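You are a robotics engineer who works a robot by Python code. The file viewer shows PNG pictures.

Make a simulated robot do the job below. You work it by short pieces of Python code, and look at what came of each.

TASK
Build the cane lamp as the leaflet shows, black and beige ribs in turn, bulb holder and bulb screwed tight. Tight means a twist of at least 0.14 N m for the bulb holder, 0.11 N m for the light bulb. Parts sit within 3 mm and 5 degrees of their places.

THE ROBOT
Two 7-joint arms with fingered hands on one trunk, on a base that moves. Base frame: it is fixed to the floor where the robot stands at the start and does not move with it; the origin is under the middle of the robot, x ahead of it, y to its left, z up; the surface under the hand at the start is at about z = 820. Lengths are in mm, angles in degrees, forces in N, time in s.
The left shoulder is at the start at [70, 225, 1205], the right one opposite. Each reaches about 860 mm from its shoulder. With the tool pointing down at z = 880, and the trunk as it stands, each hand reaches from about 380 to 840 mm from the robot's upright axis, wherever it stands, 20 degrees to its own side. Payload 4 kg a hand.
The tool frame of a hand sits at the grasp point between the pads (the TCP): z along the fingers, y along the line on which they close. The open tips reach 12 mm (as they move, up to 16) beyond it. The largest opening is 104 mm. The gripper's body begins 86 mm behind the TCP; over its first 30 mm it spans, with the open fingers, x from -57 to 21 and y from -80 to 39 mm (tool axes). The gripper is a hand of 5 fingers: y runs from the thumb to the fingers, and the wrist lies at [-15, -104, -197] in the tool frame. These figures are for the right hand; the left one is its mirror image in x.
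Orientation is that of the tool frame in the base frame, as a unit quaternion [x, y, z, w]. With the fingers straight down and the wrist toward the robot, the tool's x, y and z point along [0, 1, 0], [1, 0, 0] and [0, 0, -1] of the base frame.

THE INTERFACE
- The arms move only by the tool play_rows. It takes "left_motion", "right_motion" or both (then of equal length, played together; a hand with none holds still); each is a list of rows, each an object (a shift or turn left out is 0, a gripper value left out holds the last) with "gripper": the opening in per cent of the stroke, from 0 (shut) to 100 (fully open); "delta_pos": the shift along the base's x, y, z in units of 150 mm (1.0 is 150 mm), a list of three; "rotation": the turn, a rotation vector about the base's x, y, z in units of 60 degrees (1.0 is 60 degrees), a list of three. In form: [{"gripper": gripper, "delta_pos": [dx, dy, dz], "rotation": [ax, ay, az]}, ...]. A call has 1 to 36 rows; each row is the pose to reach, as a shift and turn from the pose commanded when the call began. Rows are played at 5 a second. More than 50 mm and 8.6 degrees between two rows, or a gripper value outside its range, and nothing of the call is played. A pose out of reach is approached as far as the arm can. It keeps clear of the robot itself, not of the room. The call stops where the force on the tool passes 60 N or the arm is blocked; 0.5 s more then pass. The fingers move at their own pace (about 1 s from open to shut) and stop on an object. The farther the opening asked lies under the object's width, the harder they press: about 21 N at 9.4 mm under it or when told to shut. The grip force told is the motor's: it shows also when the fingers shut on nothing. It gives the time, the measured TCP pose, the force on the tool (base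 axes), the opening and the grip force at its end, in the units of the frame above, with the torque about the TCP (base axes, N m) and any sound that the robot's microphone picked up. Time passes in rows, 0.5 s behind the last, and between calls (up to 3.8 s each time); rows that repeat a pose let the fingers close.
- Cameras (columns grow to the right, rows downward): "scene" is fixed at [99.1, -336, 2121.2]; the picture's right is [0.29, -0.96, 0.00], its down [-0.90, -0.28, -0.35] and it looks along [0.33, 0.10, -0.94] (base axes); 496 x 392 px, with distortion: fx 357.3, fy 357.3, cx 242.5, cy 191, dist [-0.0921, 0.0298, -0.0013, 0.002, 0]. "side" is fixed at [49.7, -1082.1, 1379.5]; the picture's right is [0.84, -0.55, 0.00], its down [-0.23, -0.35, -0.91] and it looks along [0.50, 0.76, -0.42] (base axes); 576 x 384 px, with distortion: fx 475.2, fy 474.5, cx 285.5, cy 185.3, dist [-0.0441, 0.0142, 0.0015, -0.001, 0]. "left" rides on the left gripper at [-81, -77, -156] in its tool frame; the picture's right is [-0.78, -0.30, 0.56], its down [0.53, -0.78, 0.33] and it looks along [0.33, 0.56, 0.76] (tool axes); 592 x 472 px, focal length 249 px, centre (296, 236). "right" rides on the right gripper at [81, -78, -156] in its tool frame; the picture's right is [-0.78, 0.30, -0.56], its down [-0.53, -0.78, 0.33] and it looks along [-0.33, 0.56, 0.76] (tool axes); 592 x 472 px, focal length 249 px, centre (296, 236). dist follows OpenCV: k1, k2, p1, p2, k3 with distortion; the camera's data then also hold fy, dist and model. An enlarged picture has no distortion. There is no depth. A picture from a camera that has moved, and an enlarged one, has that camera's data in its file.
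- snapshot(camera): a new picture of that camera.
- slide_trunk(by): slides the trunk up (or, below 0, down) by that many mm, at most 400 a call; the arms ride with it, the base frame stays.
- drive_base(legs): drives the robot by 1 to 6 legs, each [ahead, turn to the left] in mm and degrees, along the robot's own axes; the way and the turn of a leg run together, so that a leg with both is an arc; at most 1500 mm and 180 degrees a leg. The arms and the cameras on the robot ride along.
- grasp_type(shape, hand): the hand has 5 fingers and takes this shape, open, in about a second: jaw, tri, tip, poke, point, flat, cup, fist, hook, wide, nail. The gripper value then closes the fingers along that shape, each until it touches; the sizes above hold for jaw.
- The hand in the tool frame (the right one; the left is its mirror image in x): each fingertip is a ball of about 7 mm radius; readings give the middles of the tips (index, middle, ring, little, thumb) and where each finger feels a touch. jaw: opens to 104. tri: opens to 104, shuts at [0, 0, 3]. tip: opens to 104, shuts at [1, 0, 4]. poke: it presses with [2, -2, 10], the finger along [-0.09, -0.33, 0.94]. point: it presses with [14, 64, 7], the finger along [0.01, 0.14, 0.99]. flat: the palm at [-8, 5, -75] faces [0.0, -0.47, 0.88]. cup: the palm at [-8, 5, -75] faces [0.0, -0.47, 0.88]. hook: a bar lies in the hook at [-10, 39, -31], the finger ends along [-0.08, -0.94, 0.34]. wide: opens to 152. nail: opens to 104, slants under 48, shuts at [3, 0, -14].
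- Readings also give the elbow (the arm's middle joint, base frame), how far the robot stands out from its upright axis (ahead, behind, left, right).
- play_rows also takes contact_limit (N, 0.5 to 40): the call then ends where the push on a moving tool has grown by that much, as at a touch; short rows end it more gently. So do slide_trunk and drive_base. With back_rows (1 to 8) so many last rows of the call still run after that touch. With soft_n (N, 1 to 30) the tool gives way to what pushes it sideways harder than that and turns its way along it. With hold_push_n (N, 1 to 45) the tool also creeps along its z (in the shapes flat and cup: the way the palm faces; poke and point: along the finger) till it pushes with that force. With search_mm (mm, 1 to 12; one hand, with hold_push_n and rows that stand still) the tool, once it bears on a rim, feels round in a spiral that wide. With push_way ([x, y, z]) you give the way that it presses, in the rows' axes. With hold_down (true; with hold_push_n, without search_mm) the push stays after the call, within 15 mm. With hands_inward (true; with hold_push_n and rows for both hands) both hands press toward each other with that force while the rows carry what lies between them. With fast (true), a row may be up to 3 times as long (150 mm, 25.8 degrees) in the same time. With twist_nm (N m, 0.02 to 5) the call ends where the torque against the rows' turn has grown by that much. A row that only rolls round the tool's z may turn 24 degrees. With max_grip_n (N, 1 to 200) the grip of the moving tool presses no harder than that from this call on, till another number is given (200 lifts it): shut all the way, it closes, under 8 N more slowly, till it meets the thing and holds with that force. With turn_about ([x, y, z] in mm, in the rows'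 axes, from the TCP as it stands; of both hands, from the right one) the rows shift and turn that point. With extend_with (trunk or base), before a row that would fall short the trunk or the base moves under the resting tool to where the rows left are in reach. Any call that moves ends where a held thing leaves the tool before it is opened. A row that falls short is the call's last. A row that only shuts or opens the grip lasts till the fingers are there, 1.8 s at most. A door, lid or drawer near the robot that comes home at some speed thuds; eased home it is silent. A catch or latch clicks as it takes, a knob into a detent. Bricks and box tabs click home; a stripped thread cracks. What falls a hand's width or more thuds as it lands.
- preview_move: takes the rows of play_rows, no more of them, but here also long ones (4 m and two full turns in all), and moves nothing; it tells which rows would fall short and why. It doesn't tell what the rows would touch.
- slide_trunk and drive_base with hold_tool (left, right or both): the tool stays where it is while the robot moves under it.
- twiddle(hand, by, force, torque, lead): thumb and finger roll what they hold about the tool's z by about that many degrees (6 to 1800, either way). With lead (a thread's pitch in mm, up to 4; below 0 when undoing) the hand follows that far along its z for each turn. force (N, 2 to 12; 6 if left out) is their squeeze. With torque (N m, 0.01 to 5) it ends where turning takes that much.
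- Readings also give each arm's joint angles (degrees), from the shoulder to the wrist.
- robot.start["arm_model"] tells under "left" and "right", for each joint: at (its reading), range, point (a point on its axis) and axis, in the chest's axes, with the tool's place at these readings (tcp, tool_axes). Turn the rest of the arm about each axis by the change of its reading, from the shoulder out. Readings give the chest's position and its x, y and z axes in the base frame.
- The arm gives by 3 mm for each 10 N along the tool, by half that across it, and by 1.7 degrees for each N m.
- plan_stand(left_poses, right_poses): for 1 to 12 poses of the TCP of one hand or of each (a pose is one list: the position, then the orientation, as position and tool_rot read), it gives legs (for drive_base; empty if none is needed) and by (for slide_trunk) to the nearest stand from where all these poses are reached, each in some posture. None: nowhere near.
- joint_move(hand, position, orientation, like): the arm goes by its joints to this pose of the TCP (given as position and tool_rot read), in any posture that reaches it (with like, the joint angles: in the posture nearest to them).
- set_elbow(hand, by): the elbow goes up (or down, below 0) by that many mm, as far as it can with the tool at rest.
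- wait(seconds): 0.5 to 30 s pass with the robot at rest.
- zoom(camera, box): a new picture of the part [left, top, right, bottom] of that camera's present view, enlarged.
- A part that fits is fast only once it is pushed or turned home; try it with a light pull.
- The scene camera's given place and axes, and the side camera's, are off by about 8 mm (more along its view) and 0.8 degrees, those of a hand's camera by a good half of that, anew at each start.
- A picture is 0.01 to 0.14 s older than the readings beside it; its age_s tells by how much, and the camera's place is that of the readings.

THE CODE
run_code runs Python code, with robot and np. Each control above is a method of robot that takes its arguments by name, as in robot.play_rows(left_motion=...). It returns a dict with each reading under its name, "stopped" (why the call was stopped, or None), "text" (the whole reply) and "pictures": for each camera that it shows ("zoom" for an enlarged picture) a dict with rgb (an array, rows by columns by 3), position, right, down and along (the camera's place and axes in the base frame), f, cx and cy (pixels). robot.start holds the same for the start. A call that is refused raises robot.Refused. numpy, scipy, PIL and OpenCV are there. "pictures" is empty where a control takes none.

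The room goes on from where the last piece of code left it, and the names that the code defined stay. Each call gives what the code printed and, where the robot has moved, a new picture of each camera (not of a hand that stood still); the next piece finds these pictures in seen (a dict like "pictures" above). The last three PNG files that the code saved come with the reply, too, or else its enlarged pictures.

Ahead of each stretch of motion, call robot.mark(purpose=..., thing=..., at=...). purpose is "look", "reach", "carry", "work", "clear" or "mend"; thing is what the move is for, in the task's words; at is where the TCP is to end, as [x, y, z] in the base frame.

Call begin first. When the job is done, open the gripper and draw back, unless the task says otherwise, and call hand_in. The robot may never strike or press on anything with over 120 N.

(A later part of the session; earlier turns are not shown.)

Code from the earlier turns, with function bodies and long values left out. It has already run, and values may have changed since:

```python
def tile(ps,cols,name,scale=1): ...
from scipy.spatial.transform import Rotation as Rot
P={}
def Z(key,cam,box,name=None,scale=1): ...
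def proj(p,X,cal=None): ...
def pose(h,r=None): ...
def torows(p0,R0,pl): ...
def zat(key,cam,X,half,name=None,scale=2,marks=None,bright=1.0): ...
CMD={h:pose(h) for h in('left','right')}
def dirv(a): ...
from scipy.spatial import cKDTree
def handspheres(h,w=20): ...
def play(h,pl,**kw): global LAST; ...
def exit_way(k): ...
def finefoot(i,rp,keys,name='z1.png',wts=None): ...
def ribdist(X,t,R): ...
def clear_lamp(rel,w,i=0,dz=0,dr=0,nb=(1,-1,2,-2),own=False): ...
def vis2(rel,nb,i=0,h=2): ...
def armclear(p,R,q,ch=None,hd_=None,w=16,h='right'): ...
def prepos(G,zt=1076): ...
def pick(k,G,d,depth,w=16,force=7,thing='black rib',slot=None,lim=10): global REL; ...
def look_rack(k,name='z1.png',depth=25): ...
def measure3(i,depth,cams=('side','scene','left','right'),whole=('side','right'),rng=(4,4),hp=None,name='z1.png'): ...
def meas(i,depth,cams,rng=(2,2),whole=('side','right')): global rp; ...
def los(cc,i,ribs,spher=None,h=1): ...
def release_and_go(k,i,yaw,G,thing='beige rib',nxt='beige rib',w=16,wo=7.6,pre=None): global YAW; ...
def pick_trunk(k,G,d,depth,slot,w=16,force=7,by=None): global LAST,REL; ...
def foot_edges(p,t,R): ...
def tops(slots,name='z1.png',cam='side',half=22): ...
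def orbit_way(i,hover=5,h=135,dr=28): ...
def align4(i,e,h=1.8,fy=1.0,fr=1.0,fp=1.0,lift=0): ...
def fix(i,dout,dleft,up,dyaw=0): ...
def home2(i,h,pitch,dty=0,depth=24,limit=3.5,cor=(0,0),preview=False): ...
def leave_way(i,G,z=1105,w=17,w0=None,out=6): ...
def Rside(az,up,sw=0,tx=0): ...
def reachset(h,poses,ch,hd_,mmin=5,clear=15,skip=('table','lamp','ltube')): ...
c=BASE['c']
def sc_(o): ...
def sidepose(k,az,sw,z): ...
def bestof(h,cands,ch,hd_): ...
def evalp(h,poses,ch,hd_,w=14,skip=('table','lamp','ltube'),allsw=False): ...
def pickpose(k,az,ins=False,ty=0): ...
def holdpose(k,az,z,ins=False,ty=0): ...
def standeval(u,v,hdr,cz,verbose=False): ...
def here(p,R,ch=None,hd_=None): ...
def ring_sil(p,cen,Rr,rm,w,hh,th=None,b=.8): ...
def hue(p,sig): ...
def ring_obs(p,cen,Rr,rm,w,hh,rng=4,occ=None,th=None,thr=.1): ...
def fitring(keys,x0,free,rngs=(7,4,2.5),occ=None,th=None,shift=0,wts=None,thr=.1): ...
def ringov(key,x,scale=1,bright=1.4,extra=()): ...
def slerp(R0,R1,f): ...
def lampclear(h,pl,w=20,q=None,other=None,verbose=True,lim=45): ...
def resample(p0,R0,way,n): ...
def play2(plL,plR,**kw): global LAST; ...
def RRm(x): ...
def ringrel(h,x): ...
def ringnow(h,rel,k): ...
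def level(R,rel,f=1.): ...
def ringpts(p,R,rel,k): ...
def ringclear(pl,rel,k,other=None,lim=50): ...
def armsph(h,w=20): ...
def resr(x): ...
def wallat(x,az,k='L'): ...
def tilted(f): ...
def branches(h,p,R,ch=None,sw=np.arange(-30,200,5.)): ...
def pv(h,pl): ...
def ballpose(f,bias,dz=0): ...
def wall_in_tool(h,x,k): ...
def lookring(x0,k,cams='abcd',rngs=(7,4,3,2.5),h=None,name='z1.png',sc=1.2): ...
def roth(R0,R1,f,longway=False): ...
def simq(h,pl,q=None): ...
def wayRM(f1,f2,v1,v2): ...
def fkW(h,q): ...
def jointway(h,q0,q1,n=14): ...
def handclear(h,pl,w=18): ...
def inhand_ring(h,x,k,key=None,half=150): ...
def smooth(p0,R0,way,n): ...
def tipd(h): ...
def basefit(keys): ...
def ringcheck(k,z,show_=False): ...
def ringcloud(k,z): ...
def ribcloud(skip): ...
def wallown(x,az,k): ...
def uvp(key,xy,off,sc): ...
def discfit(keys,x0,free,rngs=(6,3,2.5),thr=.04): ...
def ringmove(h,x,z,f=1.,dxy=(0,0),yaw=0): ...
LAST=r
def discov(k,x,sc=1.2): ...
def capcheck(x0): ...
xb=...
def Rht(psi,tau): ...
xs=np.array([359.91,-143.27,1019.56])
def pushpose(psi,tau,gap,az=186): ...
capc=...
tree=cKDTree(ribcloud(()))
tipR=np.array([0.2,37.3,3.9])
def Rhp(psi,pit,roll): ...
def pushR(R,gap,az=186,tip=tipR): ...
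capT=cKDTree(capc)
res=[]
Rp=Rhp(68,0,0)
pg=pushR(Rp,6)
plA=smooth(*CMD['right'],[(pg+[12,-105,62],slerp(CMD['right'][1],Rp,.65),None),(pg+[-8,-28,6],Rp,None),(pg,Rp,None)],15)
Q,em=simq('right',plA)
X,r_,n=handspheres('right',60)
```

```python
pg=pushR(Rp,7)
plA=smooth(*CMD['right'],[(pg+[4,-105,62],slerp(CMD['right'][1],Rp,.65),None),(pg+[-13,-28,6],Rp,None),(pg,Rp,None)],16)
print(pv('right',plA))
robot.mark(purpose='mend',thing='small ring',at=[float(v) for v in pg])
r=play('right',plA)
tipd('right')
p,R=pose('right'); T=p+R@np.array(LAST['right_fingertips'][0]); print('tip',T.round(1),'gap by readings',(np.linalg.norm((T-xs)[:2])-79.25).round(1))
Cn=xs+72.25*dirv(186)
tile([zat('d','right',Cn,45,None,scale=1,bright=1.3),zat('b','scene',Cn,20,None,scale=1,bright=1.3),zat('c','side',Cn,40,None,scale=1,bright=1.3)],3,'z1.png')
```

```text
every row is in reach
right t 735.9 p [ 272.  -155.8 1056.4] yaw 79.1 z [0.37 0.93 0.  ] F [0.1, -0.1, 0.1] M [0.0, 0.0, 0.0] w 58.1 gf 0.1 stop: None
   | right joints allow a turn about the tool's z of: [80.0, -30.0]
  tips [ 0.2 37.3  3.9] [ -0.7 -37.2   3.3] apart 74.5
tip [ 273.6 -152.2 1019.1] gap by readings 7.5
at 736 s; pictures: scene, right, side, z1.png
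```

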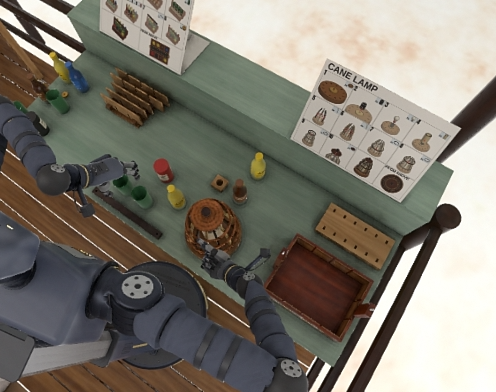

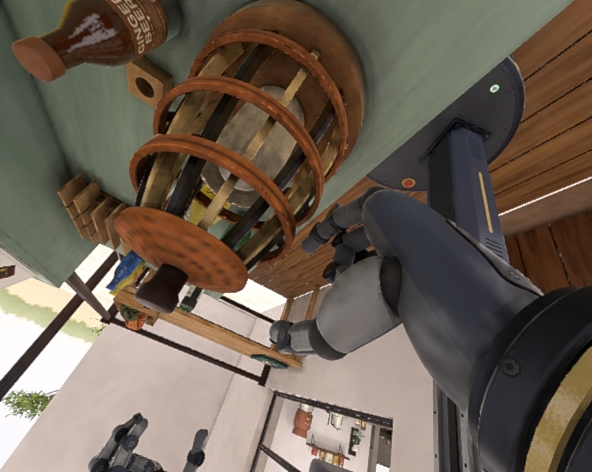

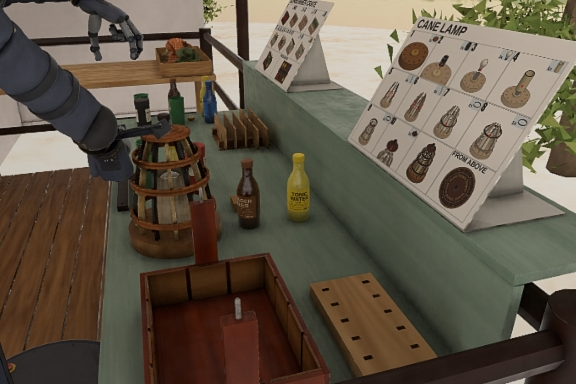

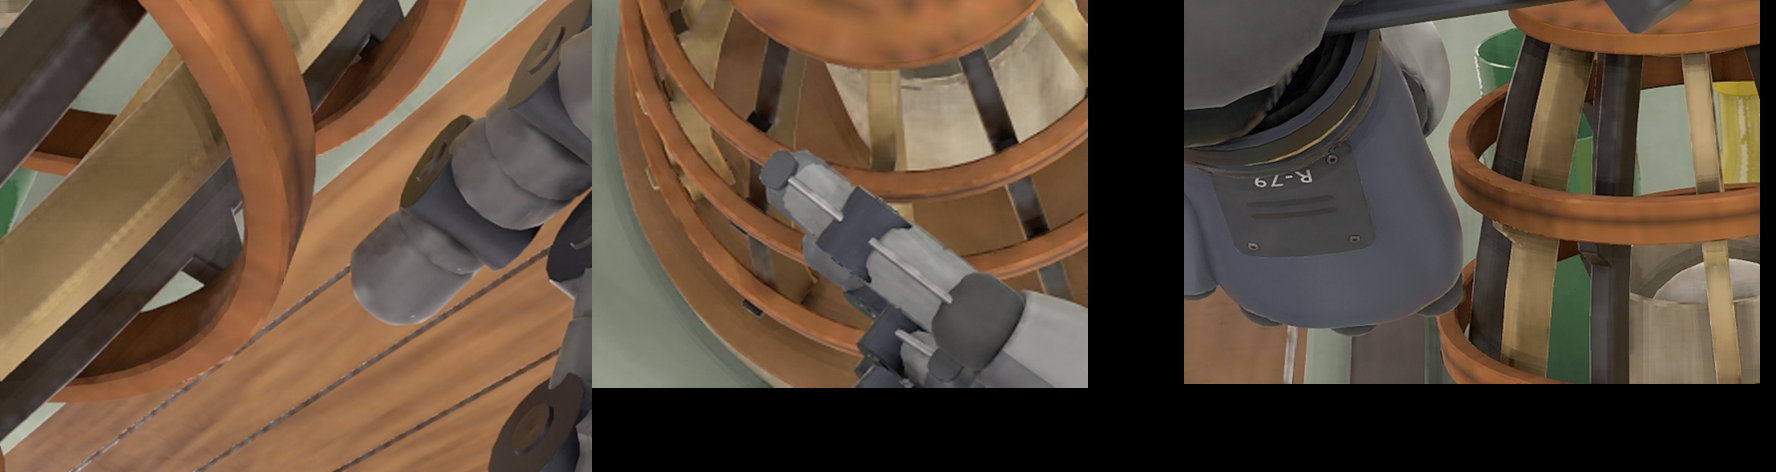

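```python
x1=ringcheck('S',167,False)
zat('d','right',Cn,40,None); zat('e','right',xs+[-10,0,0],105,None)
xr=fitring(['e'],x1.copy(),[0,1,2],rngs=(4,3,2.5),thr=.04); print('ring by hand cam',(xr[:3]-c).round(2))
p,R=pose('right'); T=p+R@tipR
import cv2
from PIL import Image
def ovl(key,xr,T,s=2):
    z=P[key]; im=cv2.resize(z['rgb'],None,fx=s,fy=s,interpolation=cv2.INTER_CUBIC).copy()
    for a in np.arange(120,260,3):
        for dz in(-6,6):
            u=proj(z,xr[:3]+72.25*dirv(a)+[0,0,dz]); cv2.circle(im,(int(u[0]*s),int(u[1]*s)),2,(255,0,0),-1)
    v=T-z['position']; v/=np.linalg.norm(v); e1=np.cross(v,[0,0,1]); e1/=np.linalg.norm(e1); e2=np.cross(v,e1)
    for a in np.linspace(0,2*np.pi,30):
        u=proj(z,T+7*(np.cos(a)*e1+np.sin(a)*e2)); cv2.circle(im,(int(u[0]*s),int(u[1]*s)),2,(0,255,0),-1)
    for k in range(0,22,2):
        u=proj(z,T+np.array([k,0,0])); cv2.circle(im,(int(u[0]*s),int(u[1]*s)),2,(255,255,0),-1)
    return im
Image.fromarray(ovl('d',xr,T)).save('z1.png'); tile([ringov('e',xr,1.5)],1,'z2.png')
print('gap by hand cam',np.linalg.norm((T-xr[:3])[:2])-79.25,'dz',T[2]-xr[2])
```

```text
ring [ 359.93 -143.29 1019.58    0.21    0.19   69.1     6.3    12.  ] n [112, 130] med 0.21 
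S off [ -2.27  -0.29 166.67] tilt [0.21 0.19]
  ring [ 359.37 -143.86 1019.78    0.21    0.19   69.1     6.3    12.  ] n [133] med 0.25 
ring by hand cam [ -2.83  -0.86 166.87]
gap by hand cam 6.879797422488977 dz -0.6759462019896318
at 736 s; pictures: z1.png, z2.png
```

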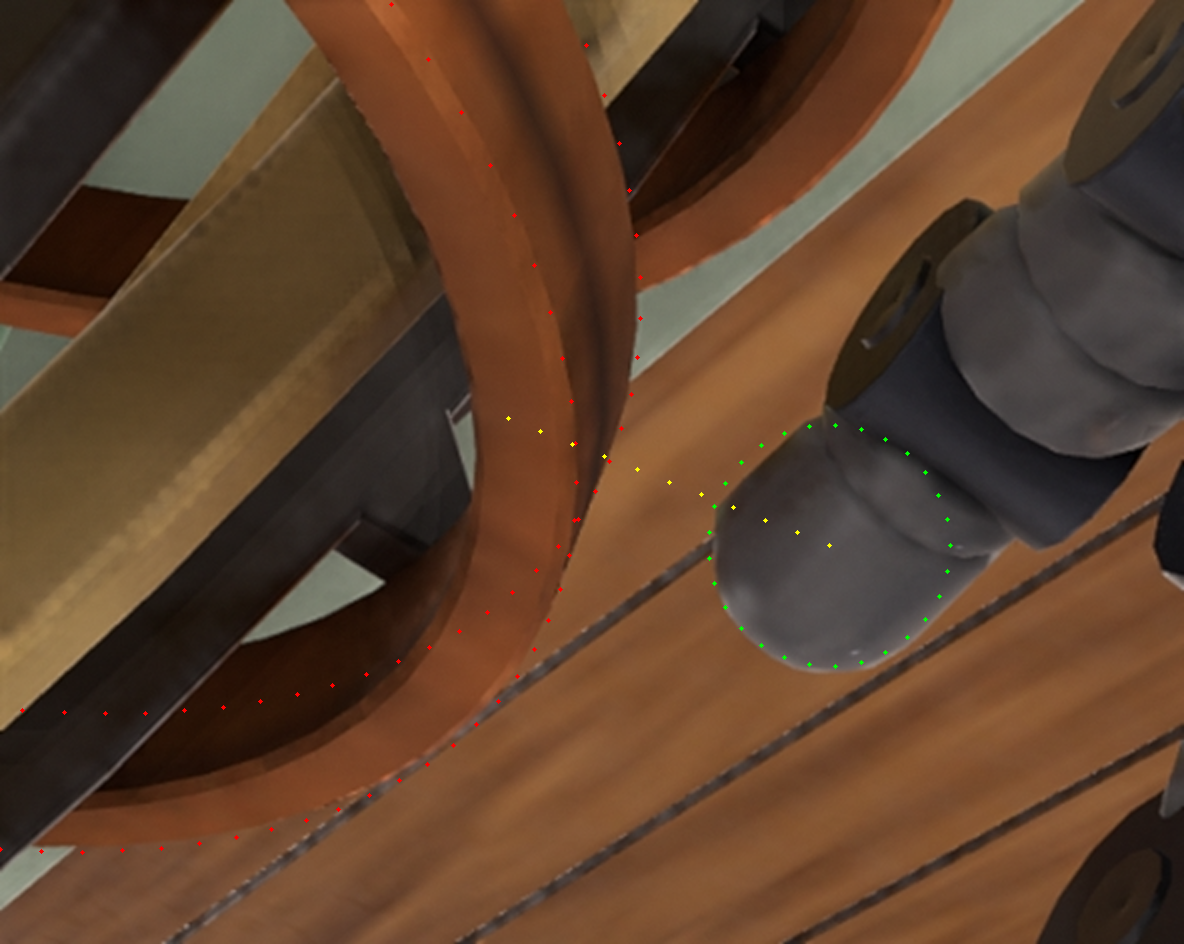

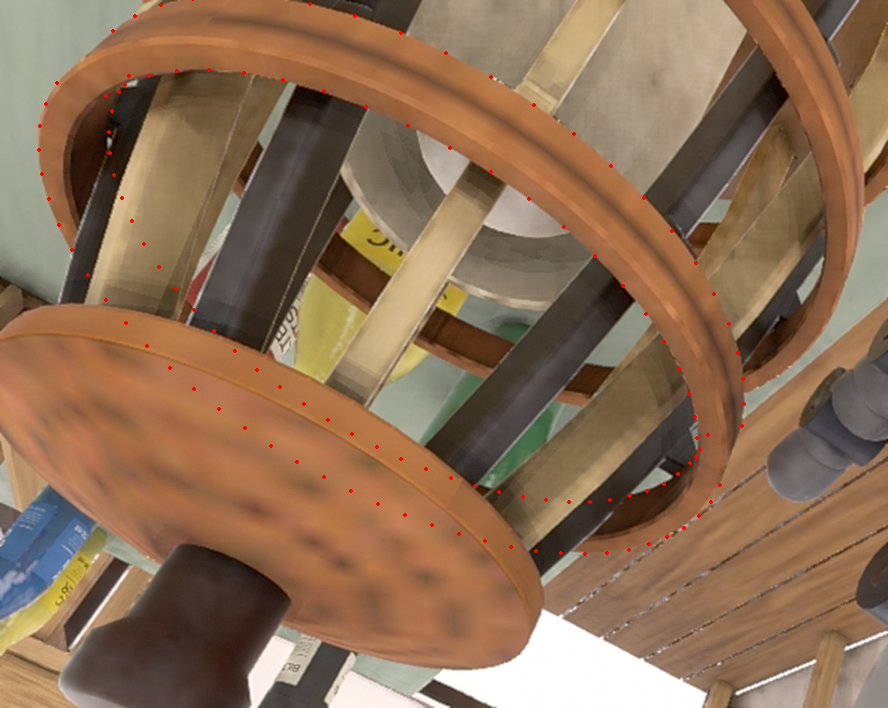

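```python
p0,R0=CMD['right']; d=-dirv(186)
pl=[(p0+d*s,R0,None) for s in(2.0,4.4,6.2,7.4,8.3,8.8,9.0)]
robot.mark(purpose='mend',thing='small ring',at=[float(v) for v in pl[-1][0]])
r=play('right',pl,contact_limit=2.0)
x2=ringcheck('S',167,True)
zat('d','right',Cn,40,None); p,R=pose('right'); Image.fromarray(ovl('d',x2,p+R@tipR,1)).save('z2.png')
print([l for l in LAST['text'].split('\n') if 'touch' in l or 'feel' in l])
```

```text
right t 737.5 p [ 281.7 -153.9 1057.8] yaw 79.1 z [0.37 0.93 0.  ] F [-0.1, 0.3, 0.8] M [-0.02, 0.02, 0.0] w 58.1 gf 0.1 stop: None
   | right joints allow a turn about the tool's z of: [80.0, -30.0]
  ring [ 361.59 -143.18 1019.63    0.19    0.12   69.1     6.3    12.  ] n [117, 115] med 0.25 
S off [ -0.61  -0.18 166.72] tilt [0.19 0.12]
[]
at 738 s; pictures: scene, right, side, z1.png, z2.png
```

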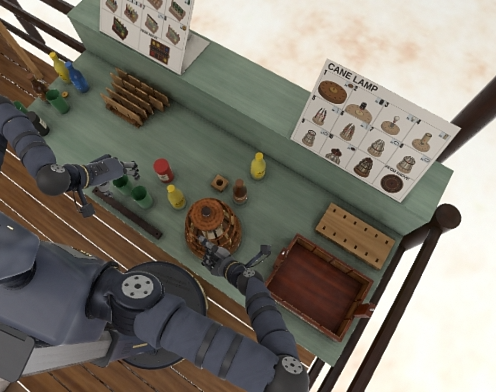

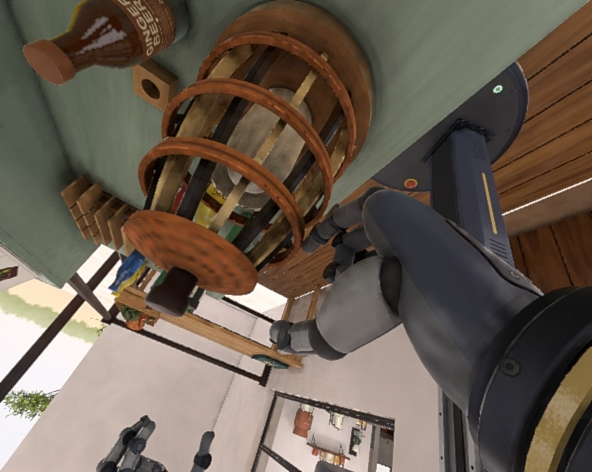

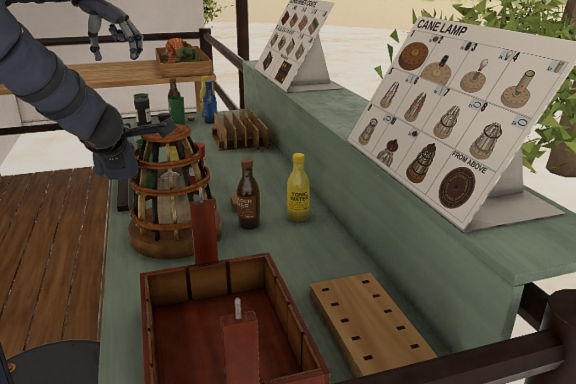

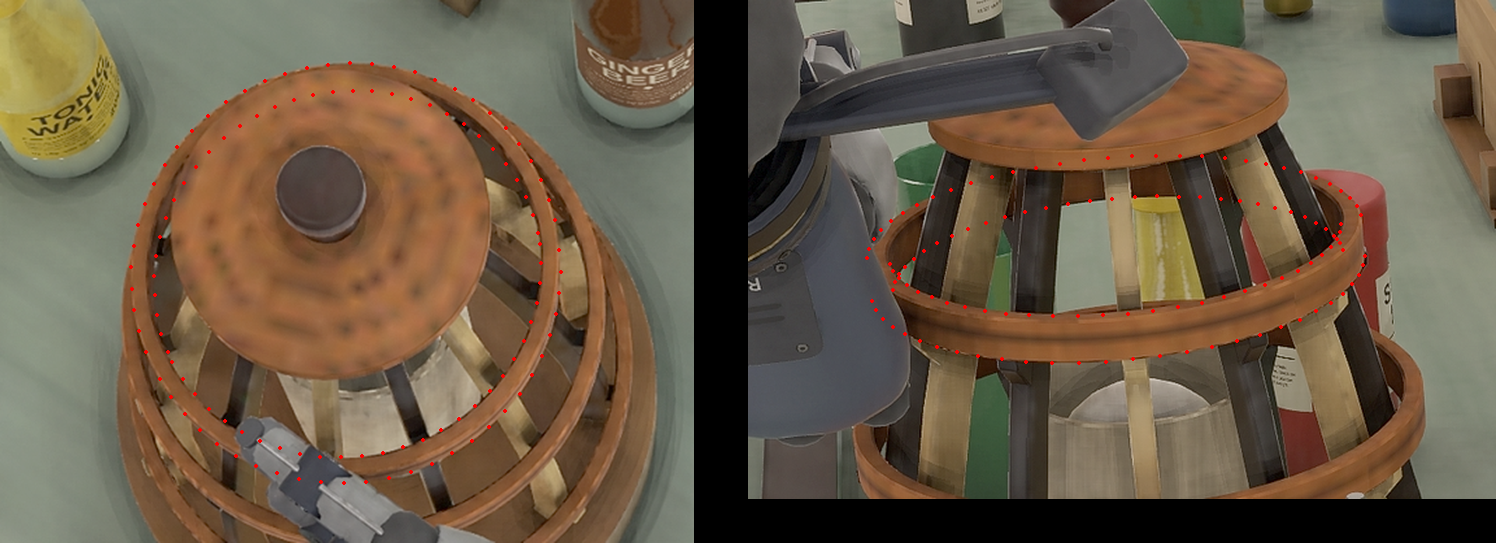

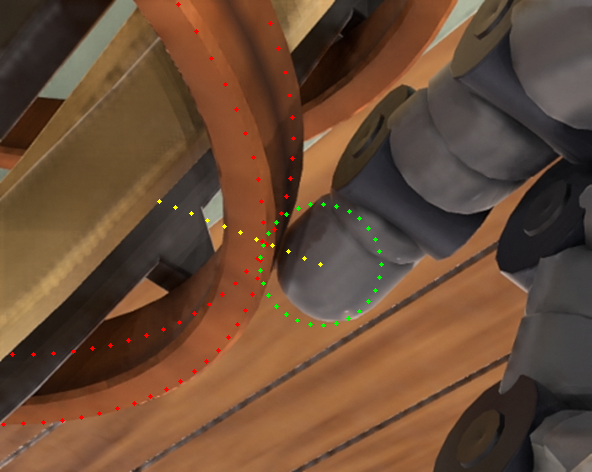

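```python
print('old cap',(xb[:3]-c).round(2))
xm=ringcheck('M',112.6); xl=ringcheck('L',37.6)
xb2=capcheck(xb)
```

```text
old cap [ -0.05   1.22 213.11]
  ring [ 363.14 -144.09  965.29   -0.04    0.08   82.2     6.3    12.  ] n [78, 144] med 0.26 
M off [  0.94  -1.09 112.37] tilt [-0.04  0.08]
  ring [ 363.65 -143.62  890.21   -0.16    0.21   91.05    6.3    12.  ] n [21, 99] med 0.39 
L off [ 1.45 -0.62 37.29] tilt [-0.16  0.21]
  disc [ 363.89 -141.78 1066.13    0.36   -0.3    51.85    6.96] [83, 78] med 0.25
cap off [  1.69   1.22 213.21] tilt [ 0.36 -0.3 ]
at 738 s; pictures: none, as the robot has not moved
```

```python
p0,R0=CMD['right']
pl=[(p0-d*s,R0,None) for s in(0.6,1.8,3.4,4.6,5.0)]
robot.mark(purpose='clear',thing='small ring',at=[float(v) for v in pl[-1][0]])
r=play('right',pl)
x3=ringcheck('S',167); xm=ringcheck('M',112.6); xl=ringcheck('L',37.6); xb3=capcheck(xb2)
```

```text
right t 738.8 p [ 277.5 -155.4 1056.7] yaw 0.0 z [0.37 0.93 0.  ] F [-0.6, 0.8, 0.1] M [0.0, 0.01, -0.04] w 58.1 gf 0.0 stop: None
   | right joints allow a turn about the tool's z of: [80.0, -30.0]
  ring [ 360.49 -143.28 1019.6     0.21    0.19   69.1     6.3    12.  ] n [112, 124] med 0.24 
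S off [ -1.71  -0.28 166.69] tilt [0.21 0.19]
  ring [ 362.3  -144.08  965.23   -0.04   -0.     82.2     6.3    12.  ] n [76, 142] med 0.28 
M off [  0.1   -1.08 112.32] tilt [-0.04 -0.  ]
  ring [ 363.34 -143.69  890.24   -0.15    0.17   91.05    6.3    12.  ] n [22, 101] med 0.40 
L off [ 1.14 -0.69 37.33] tilt [-0.15  0.17]
  disc [ 362.44 -141.69 1065.98    0.23   -0.01   51.85    6.96] [78, 81] med 0.19
cap off [  0.24   1.31 213.07] tilt [ 0.23 -0.01]
at 739 s; pictures: scene, right, side
```

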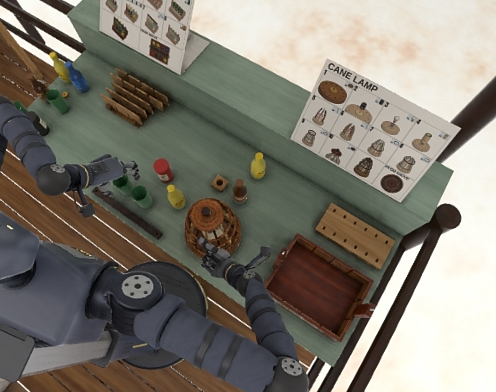

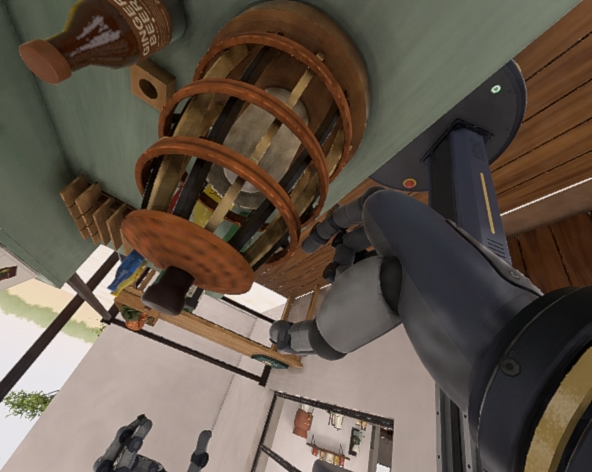

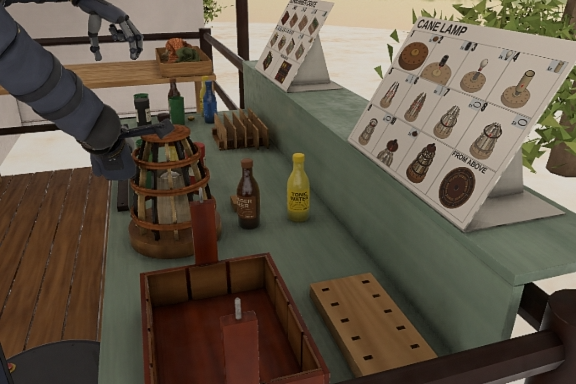

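```python
p0,R0=CMD['right']
Re=slerp(R0,Rhp(100,0,0),.5)
pl=smooth(p0,R0,[(p0+[-14,-28,6],R0,None),(p0+[-2,-135,95],Re,None)],12)
print(pv('right',pl)); lampclear('right',pl,58,other=armsph('left',70),lim=70)
t=pv('right',pl)
if t.startswith('every row'):
    robot.mark(purpose='clear',thing='cane lamp',at=[float(v) for v in pl[-1][0]])
    r=play('right',pl)
    x3=ringcheck('S',167); xm=ringcheck('M',112.6); xl=ringcheck('L',37.6); xb3=capcheck(xb3)
    tile([zat('f','scene',c+[0,0,90],48,None,scale=2,bright=1.2),zat('g','side',c+[0,0,105],115,None,scale=2,bright=1.3)],2,'z2.png')
    basefit(['f','g'])
```

```text
every row is in reach
   right ik 0 [  82.  110. -104.  106.  142.  -77.   72.] [((6.3, 'itip', 0), 'ribs'), ((56.3, 'itip', 0), 'ltube')]
right t 741.6 p [ 274.  -289.3 1151.7] yaw -36.8 z [ 0.11  0.99 -0.  ] F [0.0, 0.0, 0.5] M [-0.03, 0.0, 0.01] w 58.1 gf 0.1 stop: None
   | right joints allow a turn about the tool's z of: [70.0, -150.0]
  ring [ 360.45 -143.27 1019.62    0.23    0.11   69.1     6.3    12.  ] n [112, 106] med 0.22 
S off [ -1.75  -0.27 166.71] tilt [0.23 0.11]
  ring [ 362.28 -144.09  965.21   -0.05   -0.04   82.2     6.3    12.  ] n [72, 150] med 0.26 
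M off [  0.08  -1.09 112.3 ] tilt [-0.05 -0.04]
  ring [ 363.27 -143.82  890.31   -0.15    0.16   91.05    6.3    12.  ] n [25, 102] med 0.43 
L off [ 1.07 -0.82 37.4 ] tilt [-0.15  0.16]
  disc [ 362.31 -141.82 1065.6     0.03   -0.72   51.85    6.96] [76, 53] med 0.27
cap off [  0.11   1.18 212.68] tilt [ 0.03 -0.72]
f base centre [-0.2  -0.19] radius 104.0 58 med 0.11
g base centre [0.13 0.16] radius 103.9 38 med 0.12
at 742 s; pictures: scene, right, side
```

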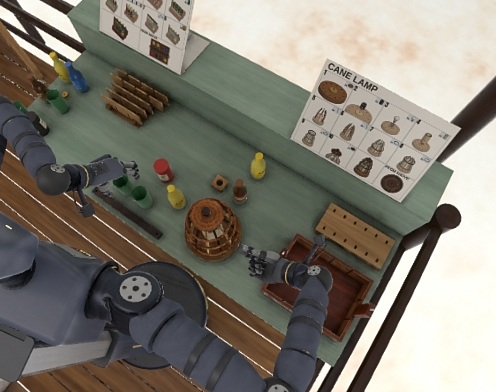

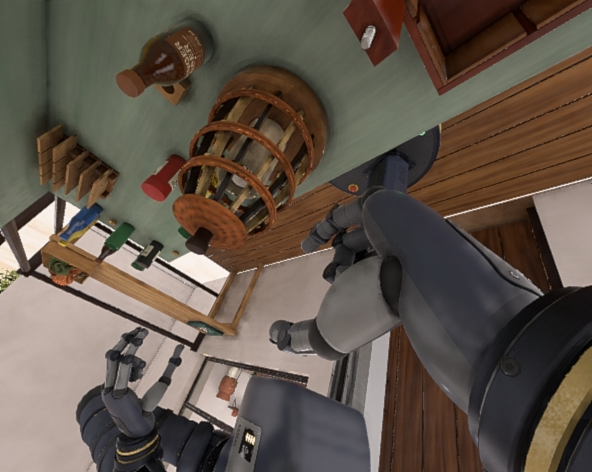

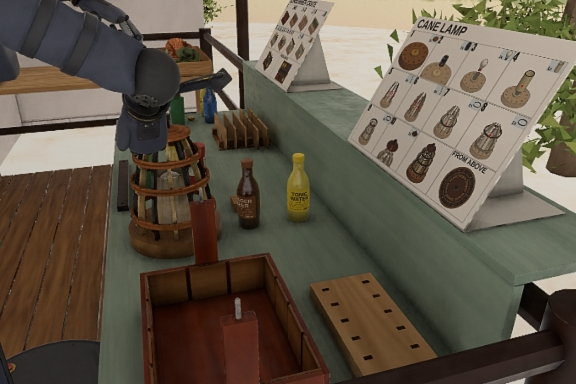

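```python
Z('lf','side',[350,0,576,230]); Image.fromarray(P['lf']['rgb']).resize((1100,int(1100*P['lf']['rgb'].shape[0]/P['lf']['rgb'].shape[1]))).save('z1.png')
a=zat('h','right',c+[0,0,110],115,None,scale=1.5,bright=1.2) ; b=zat('f','scene',c+[0,0,90],48,None,scale=1.5,bright=1.2)
tile([a,b],2,'z2.png')
```

```text
at 742 s; pictures: z1.png, z2.png
```

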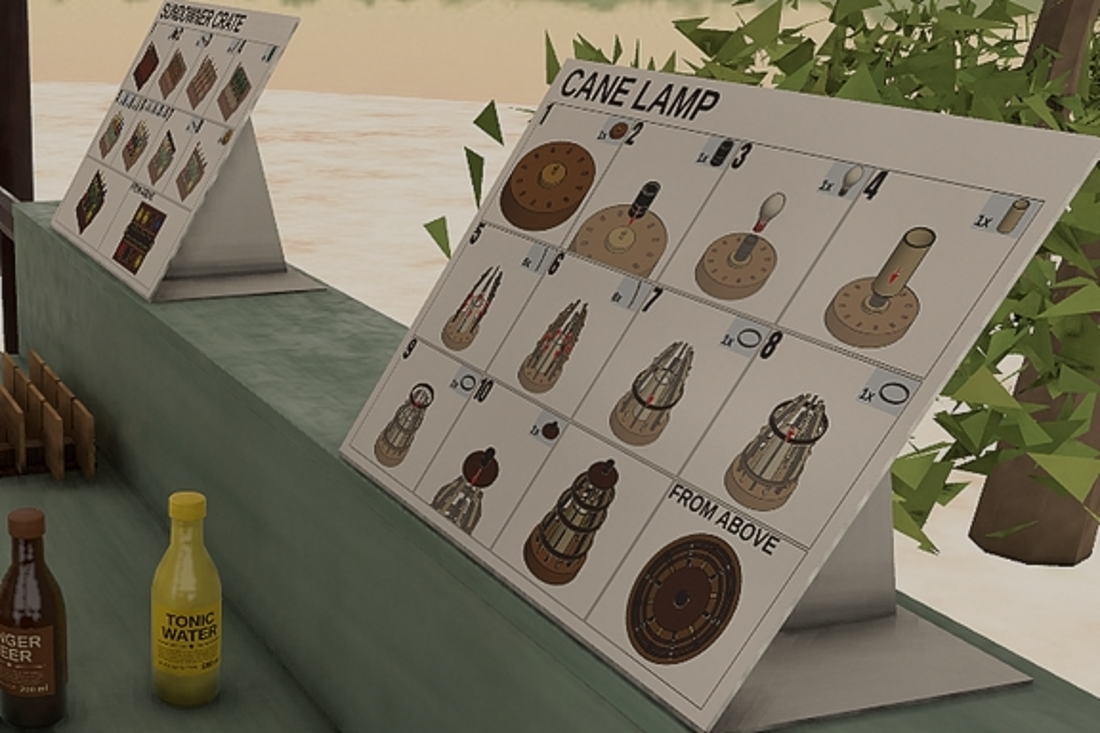

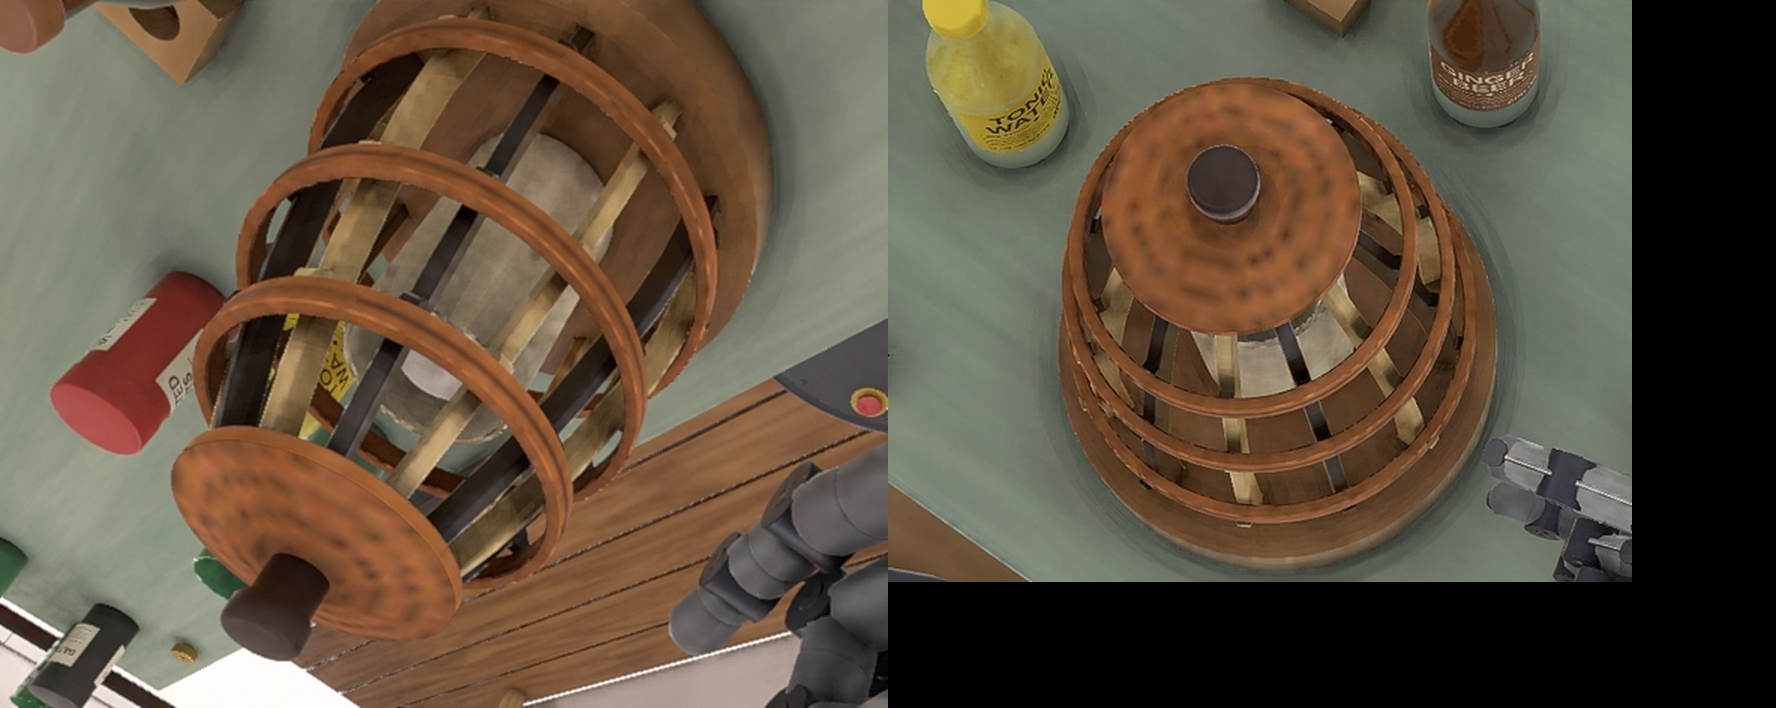

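Request:
hand_in()

```text
Handed in.
```

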